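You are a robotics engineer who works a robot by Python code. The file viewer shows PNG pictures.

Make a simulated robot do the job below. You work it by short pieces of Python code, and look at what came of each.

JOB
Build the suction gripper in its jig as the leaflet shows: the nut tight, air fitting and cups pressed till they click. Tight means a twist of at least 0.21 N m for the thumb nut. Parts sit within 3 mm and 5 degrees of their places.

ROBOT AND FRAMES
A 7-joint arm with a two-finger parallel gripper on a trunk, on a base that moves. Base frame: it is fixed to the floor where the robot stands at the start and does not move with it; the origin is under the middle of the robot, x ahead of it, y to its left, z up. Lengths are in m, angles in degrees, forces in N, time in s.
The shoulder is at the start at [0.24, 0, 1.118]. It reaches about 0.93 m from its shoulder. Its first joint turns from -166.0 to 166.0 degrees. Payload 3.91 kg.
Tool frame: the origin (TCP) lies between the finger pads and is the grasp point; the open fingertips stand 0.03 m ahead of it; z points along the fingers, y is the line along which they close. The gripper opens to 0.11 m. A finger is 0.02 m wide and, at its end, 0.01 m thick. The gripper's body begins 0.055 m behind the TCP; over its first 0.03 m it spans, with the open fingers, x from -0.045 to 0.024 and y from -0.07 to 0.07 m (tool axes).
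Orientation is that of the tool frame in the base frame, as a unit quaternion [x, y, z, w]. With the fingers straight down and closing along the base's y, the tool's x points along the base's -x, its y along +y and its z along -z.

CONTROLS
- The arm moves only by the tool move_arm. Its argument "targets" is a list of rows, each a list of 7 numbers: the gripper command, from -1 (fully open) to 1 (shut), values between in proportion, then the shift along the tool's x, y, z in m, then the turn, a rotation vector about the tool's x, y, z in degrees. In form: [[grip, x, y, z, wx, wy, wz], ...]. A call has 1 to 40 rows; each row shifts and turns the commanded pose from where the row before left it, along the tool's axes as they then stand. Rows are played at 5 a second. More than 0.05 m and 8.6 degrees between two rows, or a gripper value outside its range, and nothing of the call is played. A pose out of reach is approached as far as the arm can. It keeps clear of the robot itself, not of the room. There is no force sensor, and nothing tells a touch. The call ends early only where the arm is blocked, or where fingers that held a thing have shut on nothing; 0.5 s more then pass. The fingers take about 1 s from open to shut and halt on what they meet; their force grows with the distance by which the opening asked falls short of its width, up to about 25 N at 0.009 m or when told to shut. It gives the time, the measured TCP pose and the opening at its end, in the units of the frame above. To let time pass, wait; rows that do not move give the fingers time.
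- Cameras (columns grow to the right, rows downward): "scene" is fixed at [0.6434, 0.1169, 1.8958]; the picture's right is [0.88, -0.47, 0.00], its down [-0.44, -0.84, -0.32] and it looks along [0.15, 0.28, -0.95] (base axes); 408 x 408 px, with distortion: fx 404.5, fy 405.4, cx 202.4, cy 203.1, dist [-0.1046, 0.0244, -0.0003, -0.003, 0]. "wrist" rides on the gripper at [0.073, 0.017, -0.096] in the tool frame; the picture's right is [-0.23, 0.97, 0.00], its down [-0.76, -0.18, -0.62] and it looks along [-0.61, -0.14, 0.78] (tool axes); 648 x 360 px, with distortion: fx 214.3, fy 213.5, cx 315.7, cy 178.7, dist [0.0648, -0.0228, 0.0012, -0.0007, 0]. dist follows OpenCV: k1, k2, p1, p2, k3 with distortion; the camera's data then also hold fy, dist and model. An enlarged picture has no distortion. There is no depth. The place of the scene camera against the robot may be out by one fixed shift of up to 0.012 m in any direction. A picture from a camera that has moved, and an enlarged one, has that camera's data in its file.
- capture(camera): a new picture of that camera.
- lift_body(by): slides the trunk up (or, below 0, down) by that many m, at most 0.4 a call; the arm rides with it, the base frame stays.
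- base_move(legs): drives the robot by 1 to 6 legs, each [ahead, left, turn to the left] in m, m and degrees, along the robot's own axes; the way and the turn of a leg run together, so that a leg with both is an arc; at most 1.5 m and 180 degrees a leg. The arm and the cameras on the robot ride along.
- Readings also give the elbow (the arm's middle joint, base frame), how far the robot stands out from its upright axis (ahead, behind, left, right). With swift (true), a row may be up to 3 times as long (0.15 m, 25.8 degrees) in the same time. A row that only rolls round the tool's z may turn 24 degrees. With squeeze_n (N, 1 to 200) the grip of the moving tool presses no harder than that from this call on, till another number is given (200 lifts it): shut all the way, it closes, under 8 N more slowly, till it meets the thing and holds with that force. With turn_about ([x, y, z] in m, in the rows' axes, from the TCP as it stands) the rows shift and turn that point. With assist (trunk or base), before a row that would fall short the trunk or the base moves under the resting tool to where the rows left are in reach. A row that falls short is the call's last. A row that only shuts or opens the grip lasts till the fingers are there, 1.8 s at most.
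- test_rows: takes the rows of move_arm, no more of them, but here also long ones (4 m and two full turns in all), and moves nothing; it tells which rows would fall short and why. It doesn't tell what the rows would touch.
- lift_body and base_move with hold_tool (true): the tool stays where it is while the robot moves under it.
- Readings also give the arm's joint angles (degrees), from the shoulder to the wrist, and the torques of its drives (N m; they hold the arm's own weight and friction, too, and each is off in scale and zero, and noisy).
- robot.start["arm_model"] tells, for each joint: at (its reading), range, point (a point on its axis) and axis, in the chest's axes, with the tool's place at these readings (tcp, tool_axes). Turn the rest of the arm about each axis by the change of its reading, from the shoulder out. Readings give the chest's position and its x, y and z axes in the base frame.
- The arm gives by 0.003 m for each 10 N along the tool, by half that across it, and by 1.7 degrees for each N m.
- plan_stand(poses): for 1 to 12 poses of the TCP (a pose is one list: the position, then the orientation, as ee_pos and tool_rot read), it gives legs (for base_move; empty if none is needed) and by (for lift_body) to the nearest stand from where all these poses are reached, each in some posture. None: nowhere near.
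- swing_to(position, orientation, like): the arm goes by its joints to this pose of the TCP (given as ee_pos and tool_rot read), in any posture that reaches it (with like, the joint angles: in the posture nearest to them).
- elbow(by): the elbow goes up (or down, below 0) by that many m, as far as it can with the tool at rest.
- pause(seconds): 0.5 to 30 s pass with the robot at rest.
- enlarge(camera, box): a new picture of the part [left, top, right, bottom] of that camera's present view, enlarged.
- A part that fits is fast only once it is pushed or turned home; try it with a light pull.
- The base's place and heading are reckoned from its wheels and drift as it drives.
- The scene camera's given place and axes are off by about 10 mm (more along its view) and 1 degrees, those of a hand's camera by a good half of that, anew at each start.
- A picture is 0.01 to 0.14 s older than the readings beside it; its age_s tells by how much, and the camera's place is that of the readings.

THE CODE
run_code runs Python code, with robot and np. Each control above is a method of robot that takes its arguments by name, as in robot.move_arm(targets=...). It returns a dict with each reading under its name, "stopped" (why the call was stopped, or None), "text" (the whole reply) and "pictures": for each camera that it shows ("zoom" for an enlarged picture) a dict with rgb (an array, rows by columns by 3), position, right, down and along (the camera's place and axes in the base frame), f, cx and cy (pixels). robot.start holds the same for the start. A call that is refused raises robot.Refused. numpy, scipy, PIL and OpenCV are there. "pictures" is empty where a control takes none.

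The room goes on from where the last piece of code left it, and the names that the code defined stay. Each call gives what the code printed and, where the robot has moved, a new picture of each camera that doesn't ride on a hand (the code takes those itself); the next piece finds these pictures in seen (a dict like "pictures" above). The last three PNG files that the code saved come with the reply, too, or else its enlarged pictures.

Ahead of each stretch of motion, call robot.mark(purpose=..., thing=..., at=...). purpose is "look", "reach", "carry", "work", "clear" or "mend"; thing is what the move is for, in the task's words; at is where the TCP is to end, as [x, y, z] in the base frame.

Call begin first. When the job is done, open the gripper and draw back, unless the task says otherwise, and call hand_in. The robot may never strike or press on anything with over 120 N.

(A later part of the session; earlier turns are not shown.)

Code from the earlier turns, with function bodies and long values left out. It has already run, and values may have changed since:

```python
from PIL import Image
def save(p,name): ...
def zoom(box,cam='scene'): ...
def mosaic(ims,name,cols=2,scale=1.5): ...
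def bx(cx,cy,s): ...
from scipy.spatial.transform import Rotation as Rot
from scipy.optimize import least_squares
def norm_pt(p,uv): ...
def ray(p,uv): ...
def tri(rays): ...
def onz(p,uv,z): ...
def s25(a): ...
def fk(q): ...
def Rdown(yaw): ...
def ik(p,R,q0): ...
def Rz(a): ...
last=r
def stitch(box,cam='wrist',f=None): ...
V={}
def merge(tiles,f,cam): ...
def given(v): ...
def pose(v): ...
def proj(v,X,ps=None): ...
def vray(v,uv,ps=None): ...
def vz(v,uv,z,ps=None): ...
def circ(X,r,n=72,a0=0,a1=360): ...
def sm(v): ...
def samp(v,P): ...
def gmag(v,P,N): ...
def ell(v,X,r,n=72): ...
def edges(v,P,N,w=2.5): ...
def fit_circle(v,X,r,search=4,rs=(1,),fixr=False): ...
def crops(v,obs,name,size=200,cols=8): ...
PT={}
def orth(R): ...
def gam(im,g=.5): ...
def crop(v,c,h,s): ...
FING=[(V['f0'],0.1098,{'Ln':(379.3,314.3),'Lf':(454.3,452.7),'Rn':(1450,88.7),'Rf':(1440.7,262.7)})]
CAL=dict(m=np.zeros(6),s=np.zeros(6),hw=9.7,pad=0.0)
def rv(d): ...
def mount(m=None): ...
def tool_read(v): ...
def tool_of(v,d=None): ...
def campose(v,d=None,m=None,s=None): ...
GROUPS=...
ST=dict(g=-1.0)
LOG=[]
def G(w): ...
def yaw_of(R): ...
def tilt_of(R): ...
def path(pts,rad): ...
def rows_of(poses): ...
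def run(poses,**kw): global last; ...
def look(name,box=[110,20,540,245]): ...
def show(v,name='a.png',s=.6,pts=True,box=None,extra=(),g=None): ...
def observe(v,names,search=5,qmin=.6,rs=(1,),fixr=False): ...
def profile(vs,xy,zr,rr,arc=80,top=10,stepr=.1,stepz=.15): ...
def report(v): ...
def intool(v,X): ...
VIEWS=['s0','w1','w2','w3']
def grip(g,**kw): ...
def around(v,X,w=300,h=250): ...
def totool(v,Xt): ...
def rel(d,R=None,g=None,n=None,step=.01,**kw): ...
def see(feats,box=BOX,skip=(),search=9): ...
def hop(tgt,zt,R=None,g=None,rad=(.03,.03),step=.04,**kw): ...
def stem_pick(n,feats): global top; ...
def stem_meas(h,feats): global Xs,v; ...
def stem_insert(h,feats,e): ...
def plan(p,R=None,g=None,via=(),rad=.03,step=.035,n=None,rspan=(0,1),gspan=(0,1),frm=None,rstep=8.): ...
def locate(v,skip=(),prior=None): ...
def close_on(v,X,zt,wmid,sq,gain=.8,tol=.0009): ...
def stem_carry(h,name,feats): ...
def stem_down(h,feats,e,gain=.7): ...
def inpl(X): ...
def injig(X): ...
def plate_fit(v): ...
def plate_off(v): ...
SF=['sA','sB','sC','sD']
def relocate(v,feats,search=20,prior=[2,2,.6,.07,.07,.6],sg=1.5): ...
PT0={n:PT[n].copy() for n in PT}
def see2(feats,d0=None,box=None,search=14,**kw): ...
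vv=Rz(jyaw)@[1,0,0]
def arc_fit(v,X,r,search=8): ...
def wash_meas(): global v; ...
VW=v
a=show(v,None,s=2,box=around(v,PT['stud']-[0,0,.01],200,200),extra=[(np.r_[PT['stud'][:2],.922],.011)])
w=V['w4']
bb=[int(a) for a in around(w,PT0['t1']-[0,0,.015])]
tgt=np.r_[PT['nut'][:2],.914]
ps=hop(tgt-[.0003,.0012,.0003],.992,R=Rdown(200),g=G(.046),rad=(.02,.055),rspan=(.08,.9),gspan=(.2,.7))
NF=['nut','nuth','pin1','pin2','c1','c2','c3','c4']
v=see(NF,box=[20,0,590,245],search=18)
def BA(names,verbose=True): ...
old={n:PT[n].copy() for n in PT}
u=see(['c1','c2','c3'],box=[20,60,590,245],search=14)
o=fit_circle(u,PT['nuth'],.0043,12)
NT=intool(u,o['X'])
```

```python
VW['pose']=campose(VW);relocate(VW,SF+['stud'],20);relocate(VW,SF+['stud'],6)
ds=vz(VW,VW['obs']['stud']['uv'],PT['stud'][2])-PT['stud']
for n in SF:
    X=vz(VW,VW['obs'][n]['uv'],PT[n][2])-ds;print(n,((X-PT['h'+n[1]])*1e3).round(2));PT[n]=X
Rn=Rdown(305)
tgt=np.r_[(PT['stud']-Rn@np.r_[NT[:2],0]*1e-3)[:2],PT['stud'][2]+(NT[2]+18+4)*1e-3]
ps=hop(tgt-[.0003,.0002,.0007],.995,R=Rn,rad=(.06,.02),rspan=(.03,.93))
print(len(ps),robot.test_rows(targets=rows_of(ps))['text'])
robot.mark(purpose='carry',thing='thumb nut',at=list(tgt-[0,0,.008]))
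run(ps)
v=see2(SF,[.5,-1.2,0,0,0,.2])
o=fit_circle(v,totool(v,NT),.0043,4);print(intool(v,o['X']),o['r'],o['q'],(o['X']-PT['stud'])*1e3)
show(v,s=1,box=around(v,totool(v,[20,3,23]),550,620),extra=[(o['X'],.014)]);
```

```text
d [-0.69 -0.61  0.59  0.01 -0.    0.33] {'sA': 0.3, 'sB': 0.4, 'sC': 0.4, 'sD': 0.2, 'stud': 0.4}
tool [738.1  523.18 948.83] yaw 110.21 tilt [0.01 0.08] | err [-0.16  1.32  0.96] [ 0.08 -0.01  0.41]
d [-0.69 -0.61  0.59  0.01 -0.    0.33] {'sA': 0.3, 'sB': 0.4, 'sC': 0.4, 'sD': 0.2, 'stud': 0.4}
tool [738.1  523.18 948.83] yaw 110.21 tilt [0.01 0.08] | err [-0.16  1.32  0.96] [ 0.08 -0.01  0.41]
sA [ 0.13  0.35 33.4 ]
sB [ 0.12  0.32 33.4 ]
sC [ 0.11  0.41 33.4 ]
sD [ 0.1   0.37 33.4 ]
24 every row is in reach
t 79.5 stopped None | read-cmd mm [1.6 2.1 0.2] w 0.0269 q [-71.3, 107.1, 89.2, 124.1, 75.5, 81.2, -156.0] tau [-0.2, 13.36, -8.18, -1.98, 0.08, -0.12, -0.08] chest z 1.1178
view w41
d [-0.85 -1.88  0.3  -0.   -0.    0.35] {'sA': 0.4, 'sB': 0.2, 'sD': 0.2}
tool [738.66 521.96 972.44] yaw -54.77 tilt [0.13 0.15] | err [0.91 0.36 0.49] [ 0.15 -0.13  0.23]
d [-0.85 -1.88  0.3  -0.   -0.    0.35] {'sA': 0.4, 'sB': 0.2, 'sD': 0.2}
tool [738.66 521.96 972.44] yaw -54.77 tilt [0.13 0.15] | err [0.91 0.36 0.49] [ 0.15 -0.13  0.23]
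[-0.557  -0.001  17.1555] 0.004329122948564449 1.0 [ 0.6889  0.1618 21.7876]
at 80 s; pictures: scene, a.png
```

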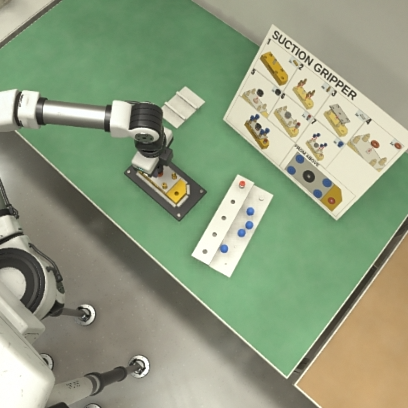

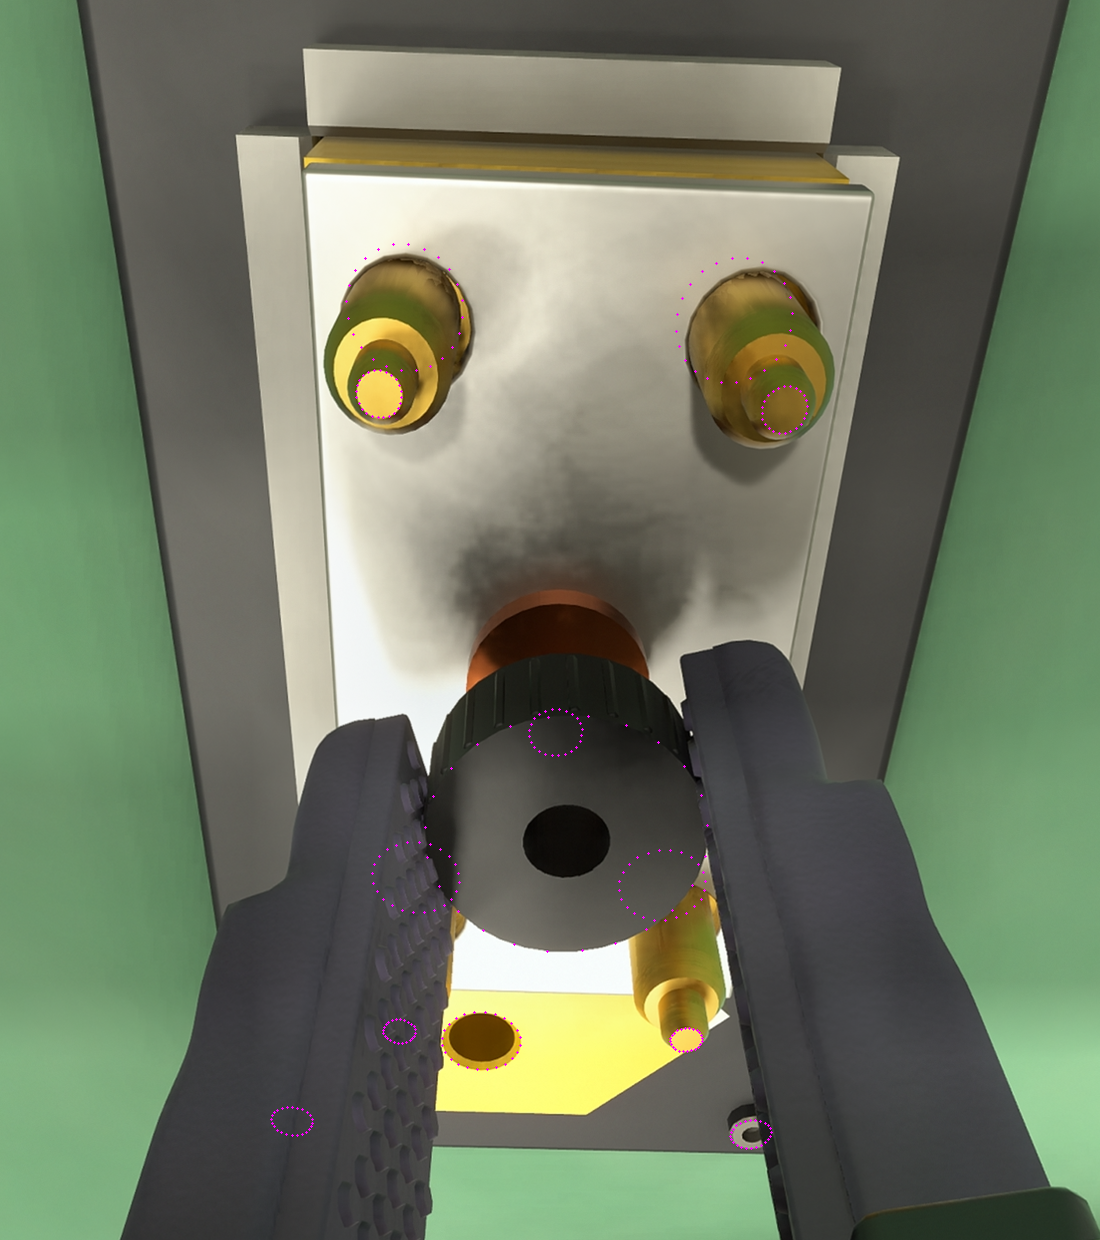

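```python
def jac(q,zt=.035):
    q=np.array(q,float);p0,R0,_=fk(q);p0=p0+R0[:,2]*zt;J=[]
    for i in range(7):
        d=np.zeros(7);d[i]=.01;p1,R1,_=fk(q+d);J.append(np.r_[p1+R1[:,2]*zt-p0,Rot.from_matrix(R1@R0.T).as_rotvec()]/np.radians(.01))
    return np.array(J)
def gfeat(q):
    q=np.array(q,float)
    def hs(q):
        p,R,pts=fk(q);return np.array([pts[3][2],pts[5][2],p[2],pts[4][2],pts[2][2]])
    return np.array([(hs(q+np.eye(7)[i]*.01)-hs(q))/np.radians(.01) for i in range(7)])
SG=np.array([.3,.35,.25,.25,.05,.05,.04])
free=[rd for c,rd in LOG if rd['time_s'] not in (23.3,41.9,57.4,68.2)]
A=np.vstack([np.c_[gfeat(rd['joint angles']),np.eye(7)]/SG[:,None] for rd in free]);b_=np.concatenate([np.array(rd['joint torques'])/SG for rd in free])
GW=np.linalg.lstsq(A,b_,rcond=1e-6)[0];print(((A@GW-b_).reshape(-1,7)*SG).std(0))
def force(rd=None):
    rd=rd or last;q=rd['joint angles'];dt=np.array(rd['joint torques'])-np.c_[gfeat(q),np.eye(7)]@GW
    J=jac(q);Fv=np.linalg.lstsq(J[:6,:3]/SG[:6,None],-dt[:6]/SG[:6],rcond=None)[0];Fv=Rz(20.6)@Fv
    print('force on hand N',Fv.round(1),'roll torque',round(dt[6],2));return Fv,dt[6]
force()
def nut_meas(d0=[-.7,-1.3,.3,0,0,.3],held=True):
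    global v
    v=see2(SF+['h5'],d0)
    o=fit_circle(v,totool(v,NT),.0043,14);e=(o['X']-PT['stud'])*1e3;print('in hand',intool(v,o['X']),round(o['r']*1e3,2),o['q'],'top-stud',e);force()
    show(v,s=1.5,box=around(v,totool(v,[5,3,23]),350,350),extra=[(o['X'],.014)],g=.7);return e
q=ST['p']+np.array([-.5,-.1,-2.5])*1e-3
run([(q,ST['R'],1)]+plan(q-[0,0,.005],step=.002,frm=(q,ST['R'],1)))
e=nut_meas()
```

```text
[0.2384 0.2586 0.142  0.1942 0.0406 0.0434 0.0307]
force on hand N [-0.3 -0.2  0. ] roll torque -0.04
t 80.8 stopped None | read-cmd mm [0.4 2.4 2.3] w 0.0269 q [-71.3, 106.7, 90.1, 124.5, 76.5, 80.5, -156.2] tau [-0.52, 13.22, -8.17, -1.7, 0.09, -0.05, -0.05] chest z 1.1178
view w42
d [-0.27 -1.01 -0.52  0.01  0.01  0.33] {'sA': 0.2, 'sB': 0.4, 'sD': 0.5, 'h5': 0.4}
tool [737.68 521.93 965.2 ] yaw -54.79 tilt [0.11 0.28] | err [0.43 0.44 0.75] [ 0.28 -0.11  0.21]
d [-0.27 -1.01 -0.51  0.01  0.01  0.33] {'sA': 0.2, 'sB': 0.4, 'sD': 0.5, 'h5': 0.4}
tool [737.68 521.93 965.2 ] yaw -54.79 tilt [0.11 0.28] | err [0.43 0.44 0.75] [ 0.28 -0.11  0.21]
in hand [-0.5555 -0.0007 17.1554] 4.33 1.0 top-stud [-0.2987  0.1752 14.5489]
force on hand N [-0.1 -0.4  0.1] roll torque -0.01
at 81 s; pictures: scene, a.png
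```

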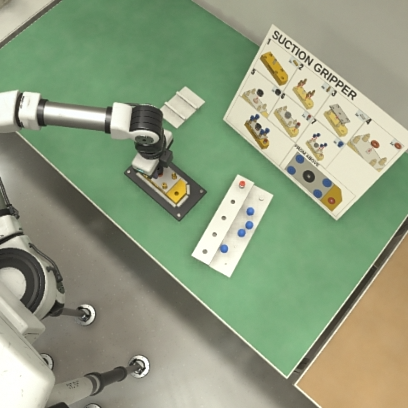

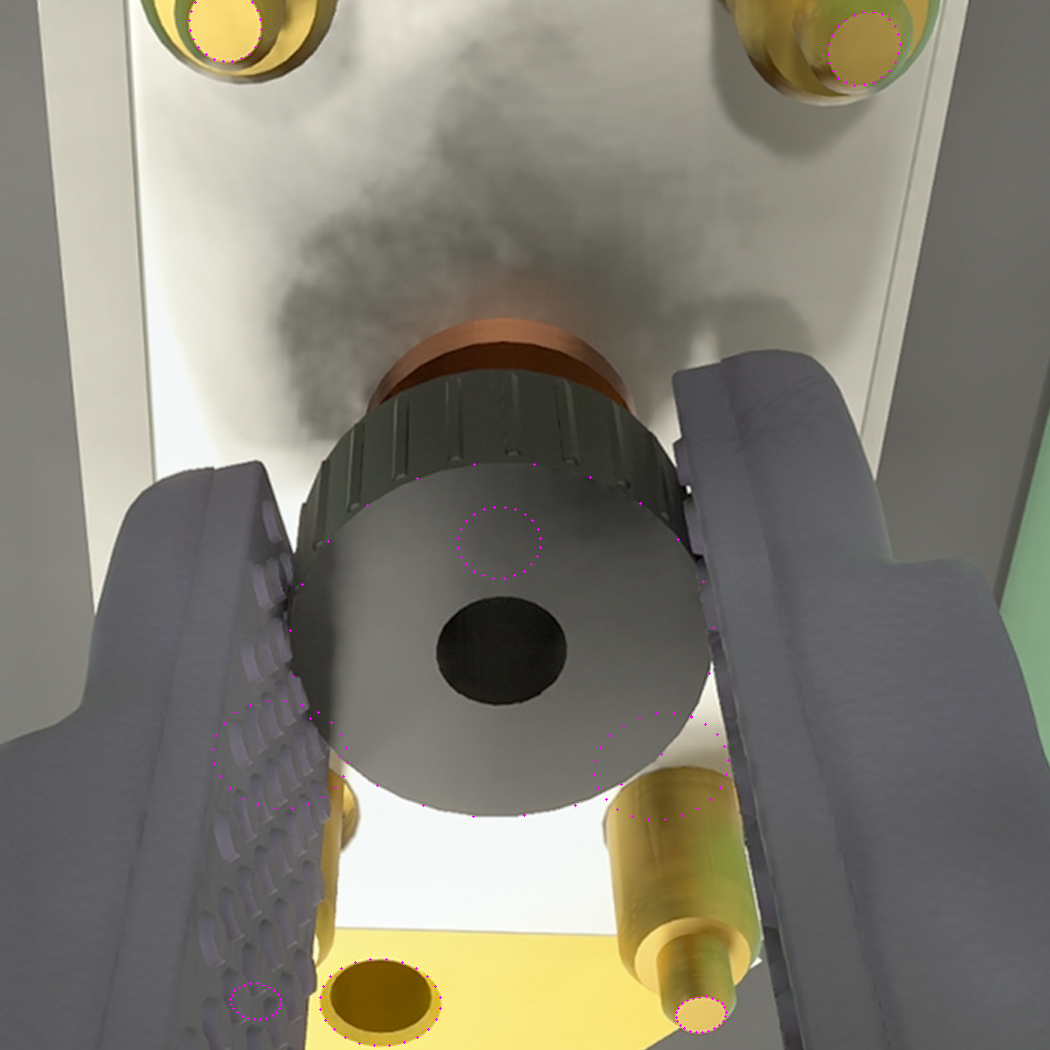

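```python
rel([.1,-.1,-3.5],step=.002)
e=nut_meas()
```

```text
t 81.7 stopped None | read-cmd mm [2.2 1.8 1.5] w 0.0269 q [-71.2, 106.5, 90.6, 124.6, 76.9, 80.2, -156.4] tau [-0.5, 13.39, -7.43, -1.26, 0.07, -0.08, -0.08] chest z 1.1179
view w43
d [-0.86 -1.42 -0.06  0.    0.    0.36] {'sA': 0.3, 'sB': 0.1, 'sD': 0.3, 'h5': 0.3}
tool [738.13 521.56 962.  ] yaw -54.85 tilt [0.16 0.21] | err [0.78 0.16 1.05] [ 0.21 -0.16  0.15]
d [-0.86 -1.42 -0.06  0.    0.    0.36] {'sA': 0.3, 'sB': 0.1, 'sD': 0.3, 'h5': 0.3}
tool [738.13 521.56 962.  ] yaw -54.85 tilt [0.16 0.21] | err [0.78 0.16 1.05] [ 0.21 -0.16  0.15]
in hand [-0.5601 -0.019  17.1554] 4.33 1.0 top-stud [ 0.1562 -0.2362 11.3529]
force on hand N [-0.1 -0.2  2.1] roll torque -0.04
at 82 s; pictures: scene, a.png
```

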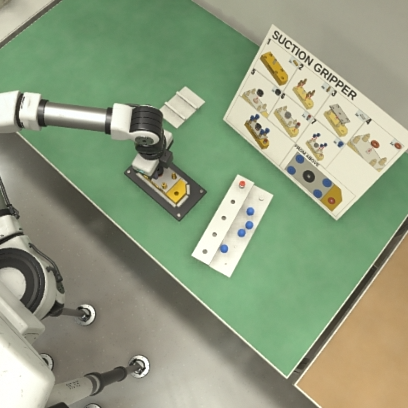

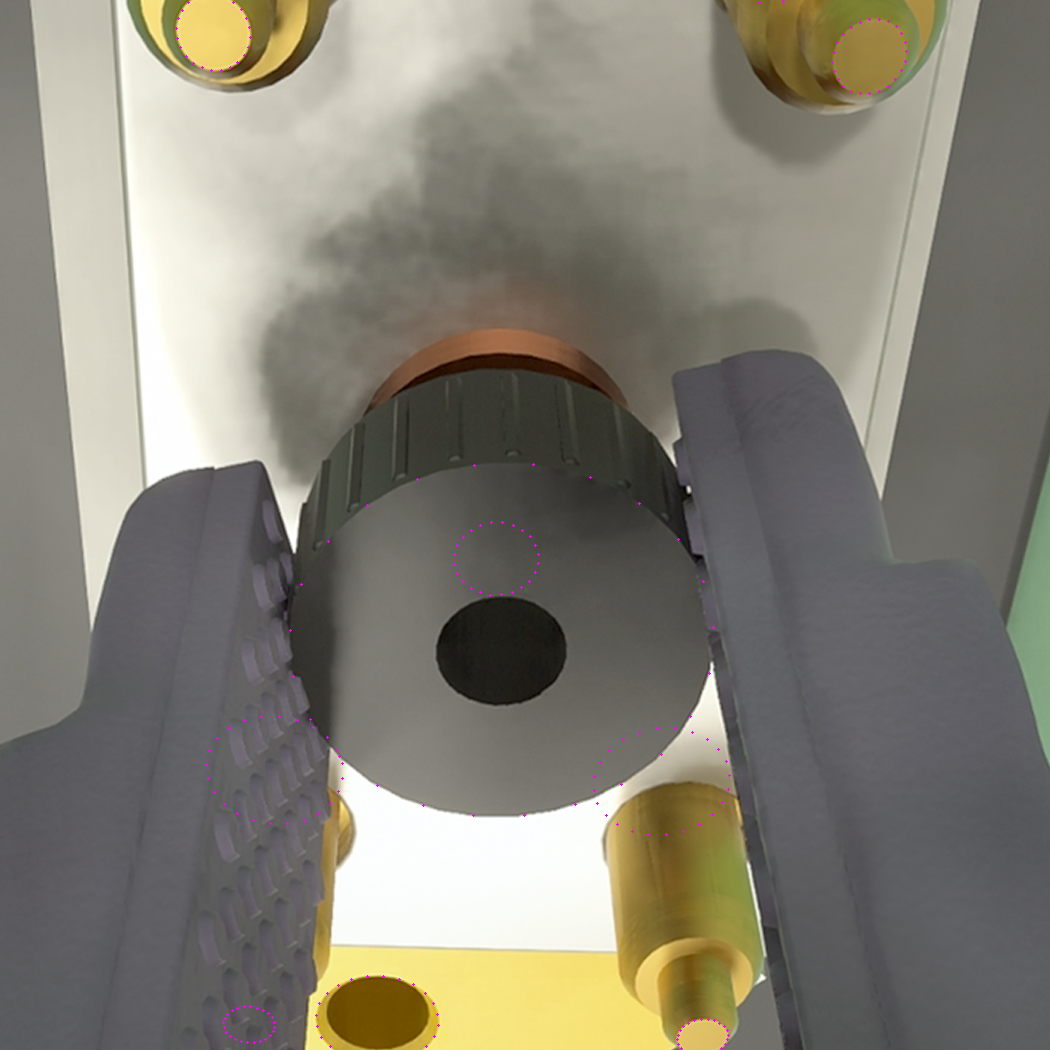

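```python
def roll(deg,per=20,g=None,pre=(),ramp=True):
    p,R,g0=(pre[-1] if pre else (ST['p'],ST['R'],ST['g']));g=g0 if g is None else g
    n=1
    while True:
        w=np.ones(n)
        if n>2 and ramp: w[0]=w[-1]=.5
        a=deg*w/w.sum()
        if np.abs(a).max()<=per: break
        n+=1
    return list(pre)+[(p,R@rv([0,0,x]),g) for x in np.cumsum(a)]
robot.mark(purpose='work',thing='thumb nut',at=list(np.r_[PT['stud'][:2],.9575]))
run(roll(144,pre=[(ST['p']+[.0002,-.0002,-.0012],ST['R']@rv([0,0,6]),1)]))
e=nut_meas()
```

```text
t 84.2 stopped None | read-cmd mm [1.6 0.8 2.6] w 0.0268 q [-70.8, 96.1, 85.4, 124.5, 82.4, 90.0, -8.8] tau [-1.84, 13.66, -6.67, -0.55, -0.16, 1.34, 0.03] chest z 1.1192
view w44
d [-0.62 -0.88 -0.09 -0.    0.01  0.03] {'sA': 0.3, 'sC': 0.5, 'sD': 0.2, 'h5': 0.5}
tool [738.46 521.33 961.5 ] yaw 155.48 tilt [ 0.33 -0.11] | err [0.91 0.13 1.75] [-0.11 -0.33  0.48]
d [-0.62 -0.88 -0.09 -0.    0.01  0.03] {'sA': 0.4, 'sC': 0.5, 'sD': 0.2, 'h5': 0.5}
tool [738.46 521.33 961.5 ] yaw 155.48 tilt [ 0.33 -0.11] | err [0.91 0.13 1.75] [-0.11 -0.33  0.48]
in hand [-0.5487 -0.0667 17.1553] 4.33 1.0 top-stud [-0.2471  0.1959 10.8473]
force on hand N [ 5.2 -2.5  2. ] roll torque 0.07
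at 84 s; pictures: scene, a.png
```

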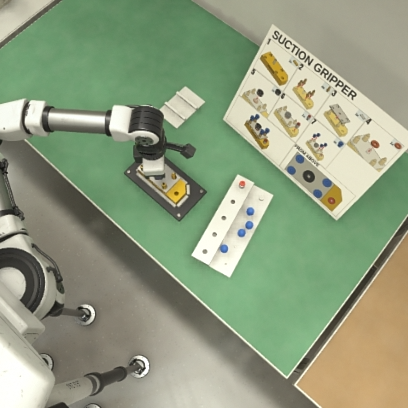

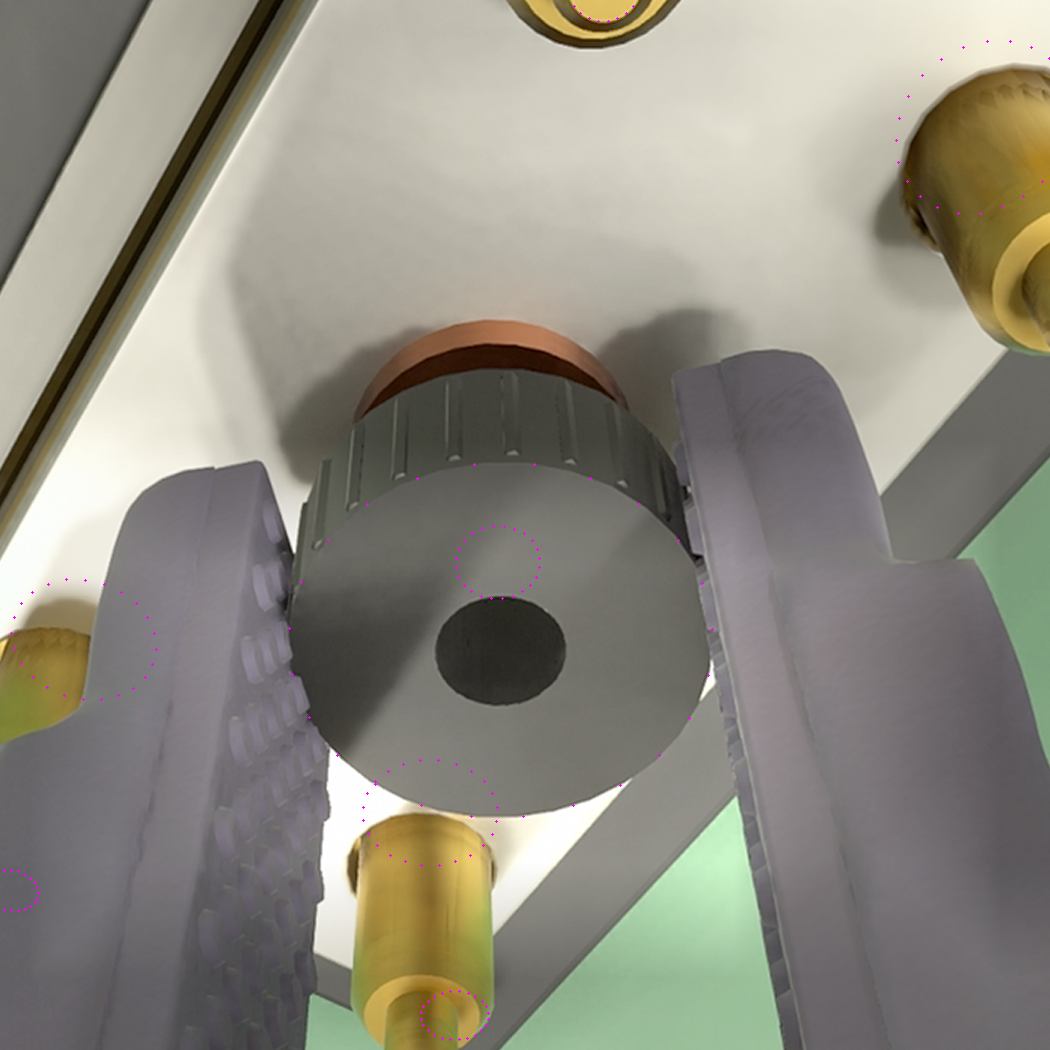

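```python
run(roll(164,pre=[(ST['p']+[.0001,-.0001,-.0005],ST['R']@rv([0,0,6]),1)]))
e=nut_meas([-.7,-1,0,0,0,0])
```

```text
t 86.8 stopped None | read-cmd mm [-0.2  2.9  1.8] w 0.0268 q [-70.1, 89.8, 82.1, 124.5, 85.6, 96.6, 160.8] tau [-0.24, 13.09, -7.4, -0.07, -0.06, -0.02, 0.01] chest z 1.1187
view w45
d [ 1.07 -2.29  0.56 -0.01 -0.01  0.07] {'sB': 0.3, 'sD': 0.7}
tool [738.28 521.52 960.62] yaw -14.74 tilt [-0.1  -0.07] | err [0.63 0.42 1.37] [-0.07  0.1   0.26]
d [ 1.02 -2.3   0.61 -0.   -0.01  0.1 ] {'sA': 0.3, 'sB': 0.3, 'sD': 0.6}
tool [738.24 521.5  960.66] yaw -14.7 tilt [-0.1  -0.07] | err [0.59 0.41 1.42] [-0.07  0.1   0.3 ]
in hand [-0.5728 -0.0786 17.1556] 4.34 1.0 top-stud [ 0.407  -0.1253 10.0144]
force on hand N [0.4 0.2 3.2] roll torque 0.05
at 87 s; pictures: scene, a.png
```

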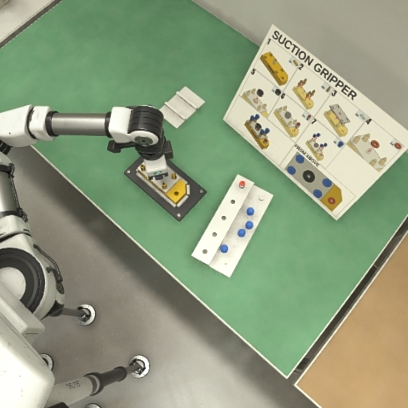

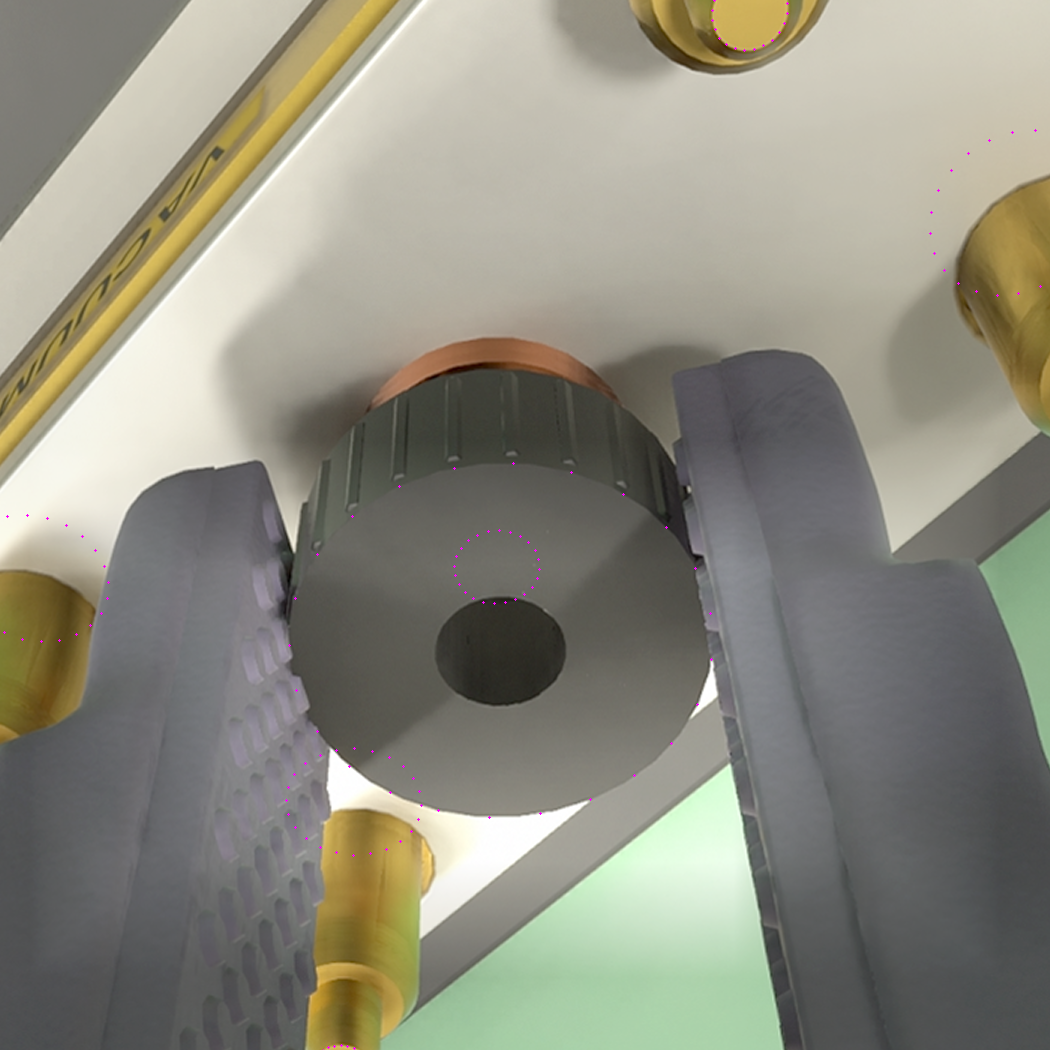

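```python
run(roll(-320,per=23.5,pre=[(ST['p'],ST['R'],G(.037))]))
v=see2(SF+['h5'],[-.7,-1.3,.3,0,0,.3]);force()
o=fit_circle(v,PT['stud']+[0,0,e[2]*1e-3],.0043,14);print(intool(v,o['X']),(o['X']-PT['stud'])*1e3)
show(v,s=1.5,box=around(v,totool(v,[5,3,23]),350,350),extra=[(o['X'],.014)],g=.7);
```

```text
t 90.9 stopped None | read-cmd mm [-0.7  1.4  0.4] w 0.0369 q [-71.2, 105.6, 90.3, 124.6, 77.2, 80.8, -157.1] tau [0.03, 13.15, -8.06, -1.87, 0.07, -0.03, -0.01] chest z 1.1176
view w46
d [ 0.38 -1.18  0.36 -0.01  0.01  0.  ] {'sA': 0.3, 'sB': 0.4, 'sC': 0.3, 'sD': 0.4, 'h5': 0.7}
tool [738.03 520.49 959.63] yaw -54.52 tilt [ 0.14 -0.06] | err [ 0.38 -0.6   0.38] [-0.06 -0.14  0.48]
d [ 0.38 -1.18  0.36 -0.01  0.01  0.  ] {'sA': 0.3, 'sB': 0.4, 'sC': 0.3, 'sD': 0.4, 'h5': 0.7}
tool [738.03 520.49 959.63] yaw -54.52 tilt [ 0.14 -0.06] | err [ 0.38 -0.6   0.38] [-0.06 -0.14  0.48]
force on hand N [-0.  -0.2  0.4] roll torque 0.03
[ 0.1674  0.6877 16.1253] [ 0.1982 -0.378  10.0144]
at 91 s; pictures: scene, a.png
```

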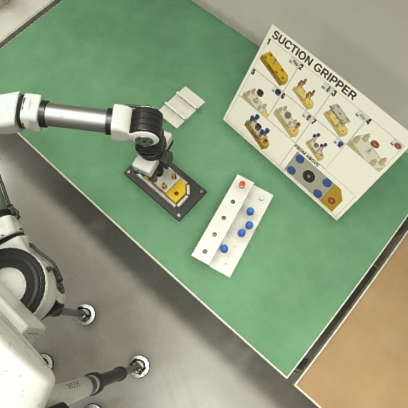

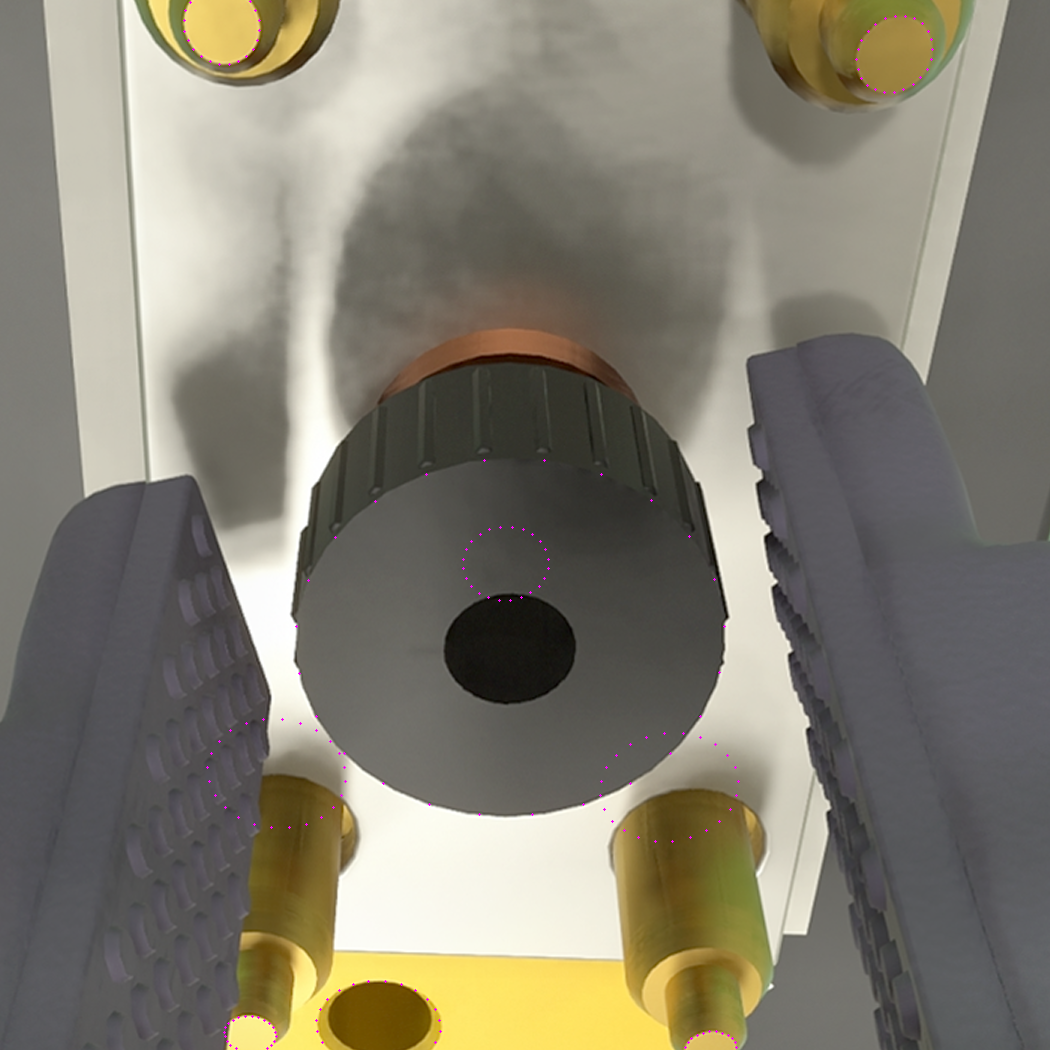

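```python
w=V['w3'];Xc=vz(w,np.array([839,262])/.6,PT0['t1'][2]+.0005-.0335);o_,d_=vray(w,np.array([828,232])/.6);t=((Xc-o_)[:2]@d_[:2])/(d_[:2]@d_[:2]);print(Xc,o_+t*d_,'nut top',PT['nut'][2])
NT=intool(v,o['X'])
run(roll(154,per=23.5,pre=[(ST['p'],ST['R'],1),(ST['p']+[.0002,.0002,-.001],ST['R']@rv([0,0,6]),1)]))
f_,tq=force()
if abs(tq)<.13:
    run(roll(154,per=23.5,pre=[(ST['p']+[0,0,-.0005],ST['R']@rv([0,0,6]),1)]))
e=nut_meas([.3,-1.5,.3,0,0,0])
```

```text
[0.713  0.2951 0.8971] [0.7131 0.295  0.8808] nut top 0.8970919787731891
t 94.0 stopped None | read-cmd mm [1.1 1.2 1.1] w 0.0265 q [-70.5, 95.0, 85.3, 124.6, 83.3, 91.1, 1.2] tau [-1.11, 13.96, -8.47, -0.5, 0.07, -0.04, -0.08] chest z 1.1197
force on hand N [ 0.1 -0.4  0.1] roll torque -0.04
t 96.3 stopped None | read-cmd mm [0.7 1.4 1.1] w 0.0265 q [-70.1, 89.0, 82.3, 124.6, 86.4, 96.8, 160.9] tau [-0.41, 13.98, -8.54, 0.38, 0.01, -0.14, -0.02] chest z 1.1207
view w47
d [ 0.61 -1.6  -0.36  0.01 -0.    0.03] {'sA': 0.3, 'sB': 0.1, 'sC': 0.6, 'sD': 0.3}
tool [738.97 521.33 958.57] yaw -14.84 tilt [-0.03 -0.16] | err [1.12 0.04 0.83] [-0.16  0.03  0.16]
d [ 0.61 -1.6  -0.36  0.01 -0.    0.03] {'sA': 0.3, 'sB': 0.1, 'sC': 0.6, 'sD': 0.3}
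tool [738.97 521.33 958.57] yaw -14.83 tilt [-0.03 -0.16] | err [1.12 0.04 0.83] [-0.16  0.03  0.17]
in hand [ 0.1854 -0.0982 16.1276] 4.34 0.9722222222222222 top-stud [ 0.425  -0.15    8.9545]
force on hand N [-0.1  0.3  0. ] roll torque 0.02
at 96 s; pictures: scene, a.png
```

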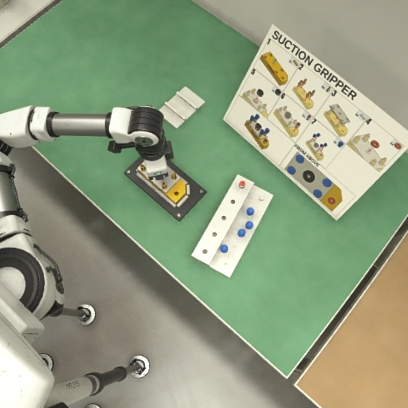

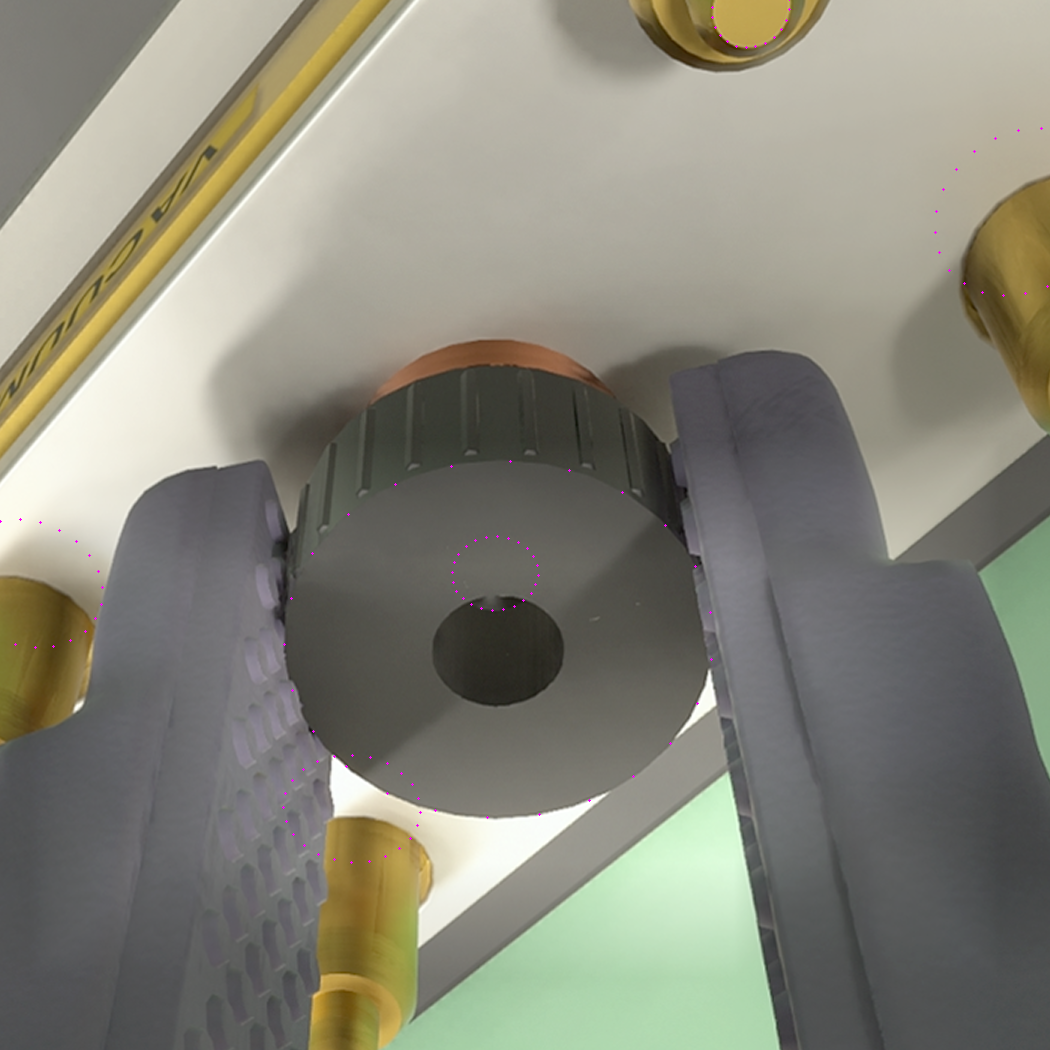

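```python
def stroke(sq=15):
    global v,NT,e
    run(roll(-320,per=23.5,pre=[(ST['p'],ST['R'],G(.037))]))
    v=see2(SF+['h5'],[0,-1.3,.3,0,0,.1])
    o=fit_circle(v,PT['stud']+[0,0,e[2]*1e-3],.0043,14);NT=intool(v,o['X']);print(NT,(o['X']-PT['stud'])*1e3)
    show(v,'b.png',s=1,box=around(v,totool(v,[5,3,23]),300,300),g=.7)
    d=(o['X']-tool_of(v)[1])*[1,1,0]
    pre=[(ST['p'],ST['R'],1)] if np.linalg.norm(d)<.001 else [(ST['p']+d*.6,ST['R'],G(.034)),(ST['p']+d*.6,ST['R'],1)]
    run(roll(154,per=23.5,pre=pre+[(pre[-1][0]+[0,0,-.0007],ST['R']@rv([0,0,6]),1)]),squeeze_n=sq)
    f_,tq=force()
    if abs(tq)<.13:
        run(roll(154,per=23.5,pre=[(ST['p']+[0,0,-.0005],ST['R']@rv([0,0,6]),1)]))
    e=nut_meas([.3,-1.5,.3,0,0,0])
stroke()
```

```text
t 100.2 stopped None | read-cmd mm [0.6 2.1 0.8] w 0.0367 q [-71.1, 104.6, 90.3, 124.7, 78.2, 81.7, -157.4] tau [-0.86, 13.54, -8.38, -1.17, -0.05, -0.14, -0.03] chest z 1.1182
view w48
d [ 0.24 -1.94 -0.11  0.    0.01  0.03] {'sA': 0.4, 'sB': 0.1, 'sC': 0.0, 'sD': 0.3, 'h5': 0.5}
tool [738.28 521.24 958.17] yaw -54.65 tilt [-0.04  0.19] | err [ 0.43 -0.06  0.42] [0.19 0.04 0.35]
d [ 0.24 -1.94 -0.11  0.    0.01  0.03] {'sA': 0.4, 'sB': 0.1, 'sC': 0.1, 'sD': 0.4, 'h5': 0.5}
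tool [738.28 521.24 958.17] yaw -54.65 tilt [-0.04  0.19] | err [ 0.43 -0.06  0.42] [0.19 0.04 0.35]
[-0.3733  0.068  15.7176] [ 0.2084 -0.3642  8.9545]
t 103.2 stopped None | read-cmd mm [1.6 0.4 1.5] w 0.0266 q [-70.6, 95.2, 85.3, 124.4, 83.0, 90.7, 1.9] tau [-1.64, 13.55, -7.84, -1.53, 0.51, 0.15, 0.02] chest z 1.1165
force on hand N [-0.3 -2.3  2.2] roll torque 0.06
t 105.4 stopped None | read-cmd mm [0.3 1.6 1. ] w 0.0266 q [-70.2, 88.9, 83.1, 124.8, 87.0, 96.2, 160.9] tau [-0.5, 13.58, -8.7, 0.36, -0.07, -0.26, -0.04] chest z 1.1243
view w49
d [ 0.14 -1.19 -0.36  0.    0.    0.1 ] {'sA': 0.2, 'sB': 0.1, 'sD': 0.4}
tool [738.43 521.43 957.05] yaw -14.65 tilt [ 0.14 -0.09] | err [0.58 0.13 0.5 ] [-0.09 -0.14  0.35]
d [ 0.14 -1.19 -0.36  0.    0.    0.1 ] {'sA': 0.2, 'sB': 0.1, 'sD': 0.4}
tool [738.43 521.43 957.05] yaw -14.65 tilt [ 0.14 -0.09] | err [0.58 0.13 0.5 ] [-0.09 -0.14  0.35]
in hand [-0.3669 -0.0812 15.7177] 4.34 0.9722222222222222 top-stud [ 0.4666 -0.1589  7.8416]
force on hand N [-0.4  0.7 -0.1] roll torque -0.0
at 105 s; pictures: scene, b.png, a.png
```

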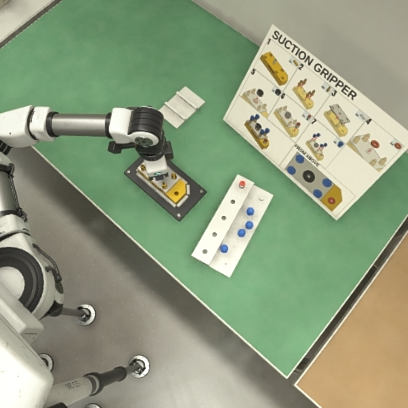

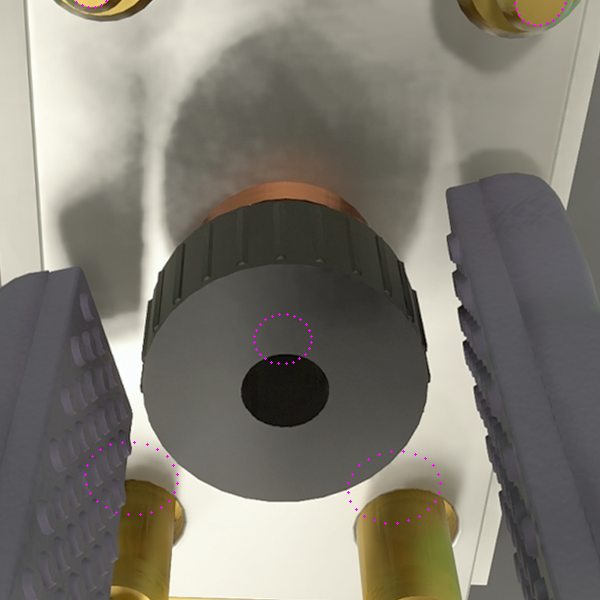

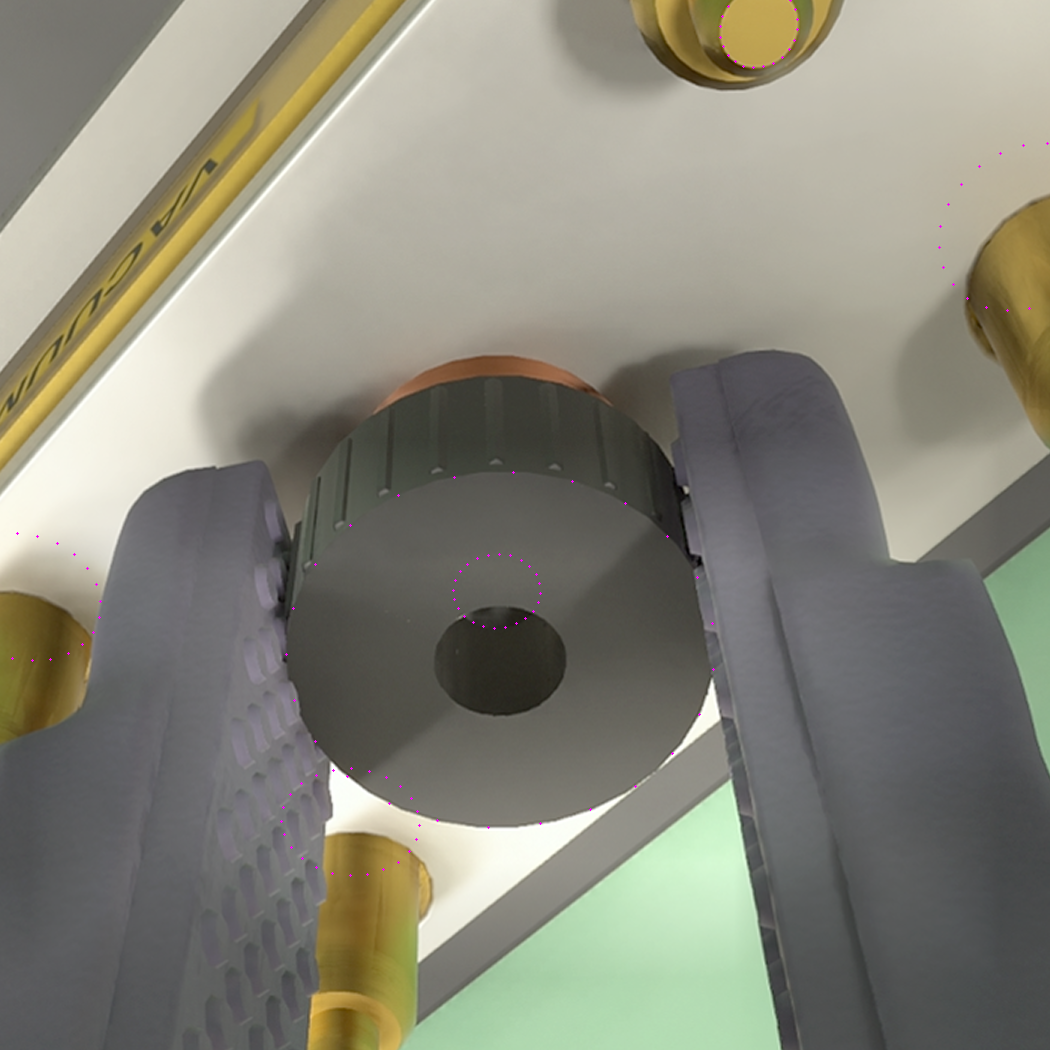

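```python
stroke()
```

```text
t 109.3 stopped None | read-cmd mm [ 0.5  2.8 -0.7] w 0.0367 q [-70.8, 101.2, 90.1, 124.7, 80.9, 83.7, -158.0] tau [-0.38, 14.19, -8.7, -0.68, -0.06, 0.03, -0.04] chest z 1.1259
view w50
d [ 0.73 -2.04  0.49 -0.01  0.    0.07] {'sA': 0.2, 'sB': 0.2, 'sD': 0.5, 'h5': 0.5}
tool [738.75 521.17 955.74] yaw -54.66 tilt [-0.09  0.11] | err [ 0.9  -0.13 -0.8 ] [0.11 0.09 0.34]
d [ 0.73 -2.04  0.49 -0.01  0.    0.07] {'sA': 0.2, 'sB': 0.2, 'sD': 0.5, 'h5': 0.5}
tool [738.75 521.17 955.74] yaw -54.66 tilt [-0.09  0.11] | err [ 0.9  -0.13 -0.8 ] [0.11 0.09 0.34]
[-0.0351 -0.2484 14.4105] [ 0.2137 -0.3631  7.8416]
t 113.0 stopped None | read-cmd mm [-0.1  0.9 -0.2] w 0.0272 q [-70.5, 93.3, 85.8, 124.7, 84.9, 91.4, 1.3] tau [-0.46, 14.78, -9.66, -0.58, 0.06, -0.16, -0.07] chest z 1.1243
force on hand N [-0.4  0.  -3.2] roll torque -0.03
t 115.3 stopped None | read-cmd mm [-0.5  1.9 -0.1] w 0.0272 q [-70.3, 89.1, 83.5, 124.9, 87.1, 95.7, 160.9] tau [-0.97, 14.76, -9.36, 0.41, -0.31, 0.33, -0.01] chest z 1.1236
view w51
d [ 1.04 -1.35 -0.21 -0.    0.    0.13] {'sA': 0.2, 'sB': 0.3, 'sD': 0.2}
tool [738.72 521.32 954.85] yaw -14.74 tilt [0.11 0.  ] | err [ 0.87  0.03 -0.49] [ 0.   -0.11  0.26]
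d [ 1.04 -1.35 -0.21 -0.    0.    0.13] {'sA': 0.2, 'sB': 0.3, 'sD': 0.2}
tool [738.72 521.32 954.85] yaw -14.74 tilt [0.11 0.  ] | err [ 0.87  0.03 -0.49] [ 0.   -0.11  0.26]
in hand [ 0.0818 -0.0535 14.4104] 4.33 0.8888888888888888 top-stud [ 0.3231 -0.0948  6.9502]
force on hand N [ 2.2  0.2 -3.8] roll torque 0.03
at 115 s; pictures: scene, b.png, a.png
```

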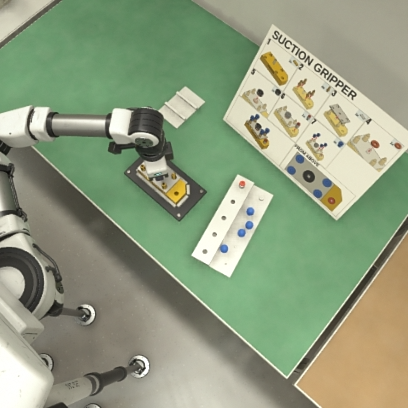

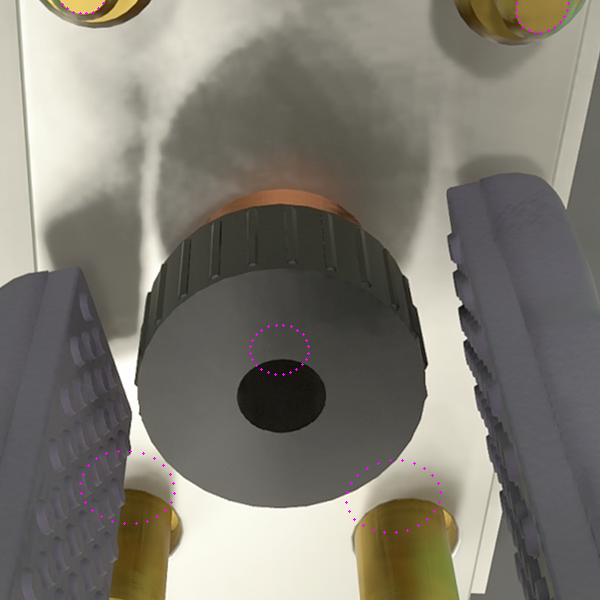

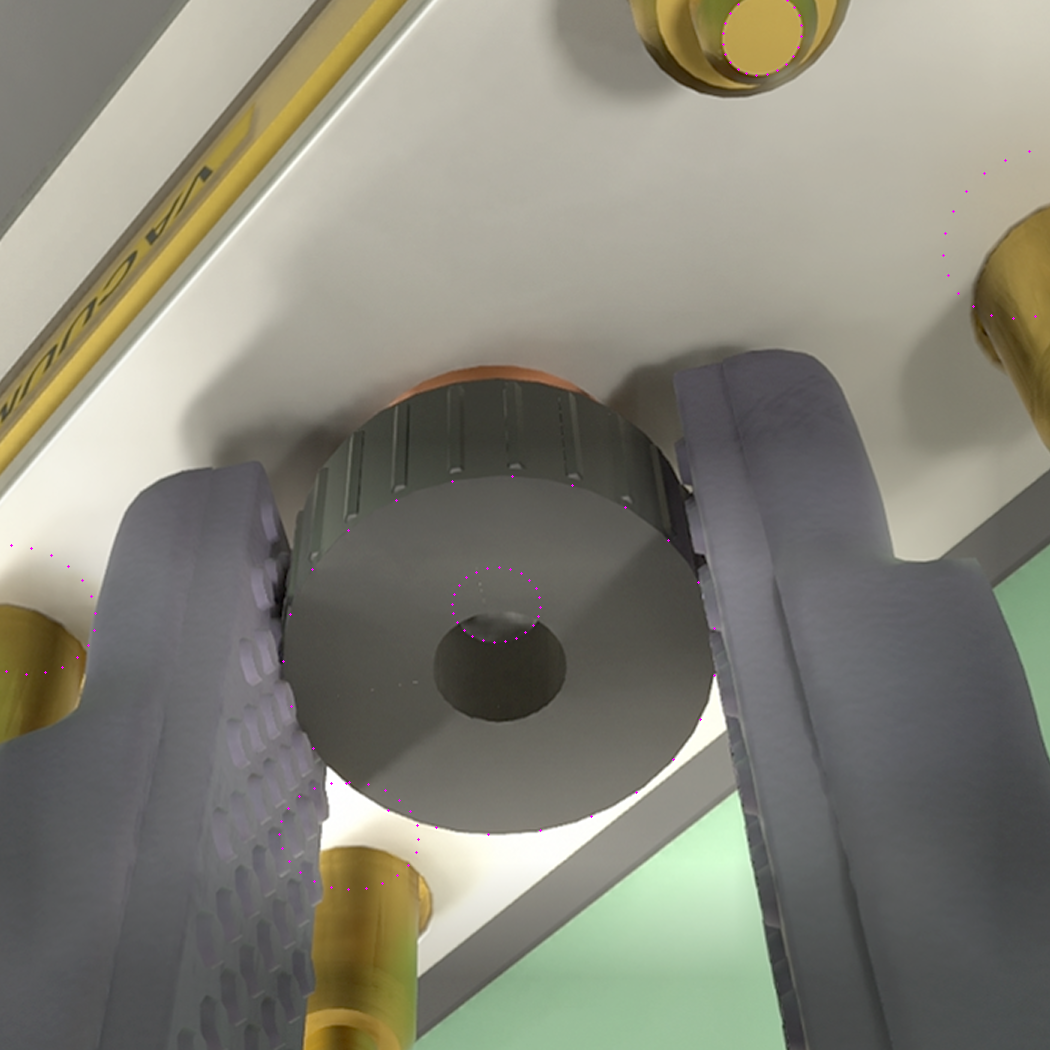

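```python
e[2]=6.75
run(roll(-320,per=23.5,pre=[(ST['p'],ST['R'],G(.037))]))
v=see2(SF+['h5'],[0,-1.3,.3,0,0,.1]);VN0=v
o=fit_circle(v,PT['stud']+[0,0,e[2]*1e-3],.0043,14);NT=intool(v,o['X']);print(NT,(o['X']-PT['stud'])*1e3)
show(v,'b.png',s=1,box=around(v,totool(v,[5,3,23]),300,300),g=.7)
ez=(tool_of(v)[1]-ST['p'])[2]
run(roll(154,per=23.5,pre=[(ST['p'],ST['R'],1),(ST['p']+[0,0,min(-.0008,ez-.0012)],ST['R']@rv([0,0,6]),1)]),squeeze_n=15)
e=nut_meas([.3,-1.5,.3,0,0,0])
```

```text
t 119.9 stopped None | read-cmd mm [1.3 2.7 0.8] w 0.037 q [-71.0, 100.9, 89.8, 124.7, 80.9, 83.9, -157.8] tau [-0.39, 13.47, -8.21, -0.73, 0.07, -0.11, -0.04] chest z 1.1259
view w52
d [ 0.26 -1.66  0.46 -0.01  0.    0.17] {'sA': 0.3, 'sB': 0.3, 'sD': 0.7, 'h5': 0.7}
tool [738.82 521.48 955.97] yaw -54.71 tilt [ 0.12 -0.05] | err [0.97 0.19 0.62] [-0.05 -0.12  0.29]
d [ 0.26 -1.66  0.46 -0.01  0.    0.17] {'sA': 0.3, 'sB': 0.3, 'sD': 0.7, 'h5': 0.7}
tool [738.82 521.48 955.97] yaw -54.71 tilt [ 0.12 -0.05] | err [0.97 0.19 0.62] [-0.05 -0.12  0.29]
[-0.1648 -0.511  15.7238] [ 0.1951 -0.3494  6.75  ]
t 123.2 stopped None | read-cmd mm [1.  2.2 1.1] w 0.0268 q [-70.6, 93.2, 85.6, 124.8, 84.9, 91.7, 1.1] tau [0.2, 13.58, -8.66, 0.1, 0.02, -0.36, 0.03] chest z 1.1231
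view w53
d [-1.1  -1.07  0.55 -0.02  0.01  0.04] {'sA': 0.6, 'sC': 0.5, 'sD': 1.0, 'h5': 1.3}
tool [737.36 522.1  955.38] yaw 145.23 tilt [ 0.04 -0.  ] | err [-0.49  0.81  0.83] [-0.   -0.04  0.23]
d [-1.1  -1.07  0.55 -0.02  0.01  0.04] {'sA': 0.6, 'sC': 0.5, 'sD': 1.0, 'h5': 1.3}
tool [737.36 522.1  955.38] yaw 145.23 tilt [ 0.04 -0.  ] | err [-0.49  0.81  0.83] [-0.   -0.04  0.23]
in hand [ 0.8093 -0.1299 15.7243] 4.35 0.9861111111111112 top-stud [-0.2246  0.3602  6.1658]
force on hand N [-0.9  0.8  0.4] roll torque 0.07
at 123 s; pictures: scene, b.png, a.png
```

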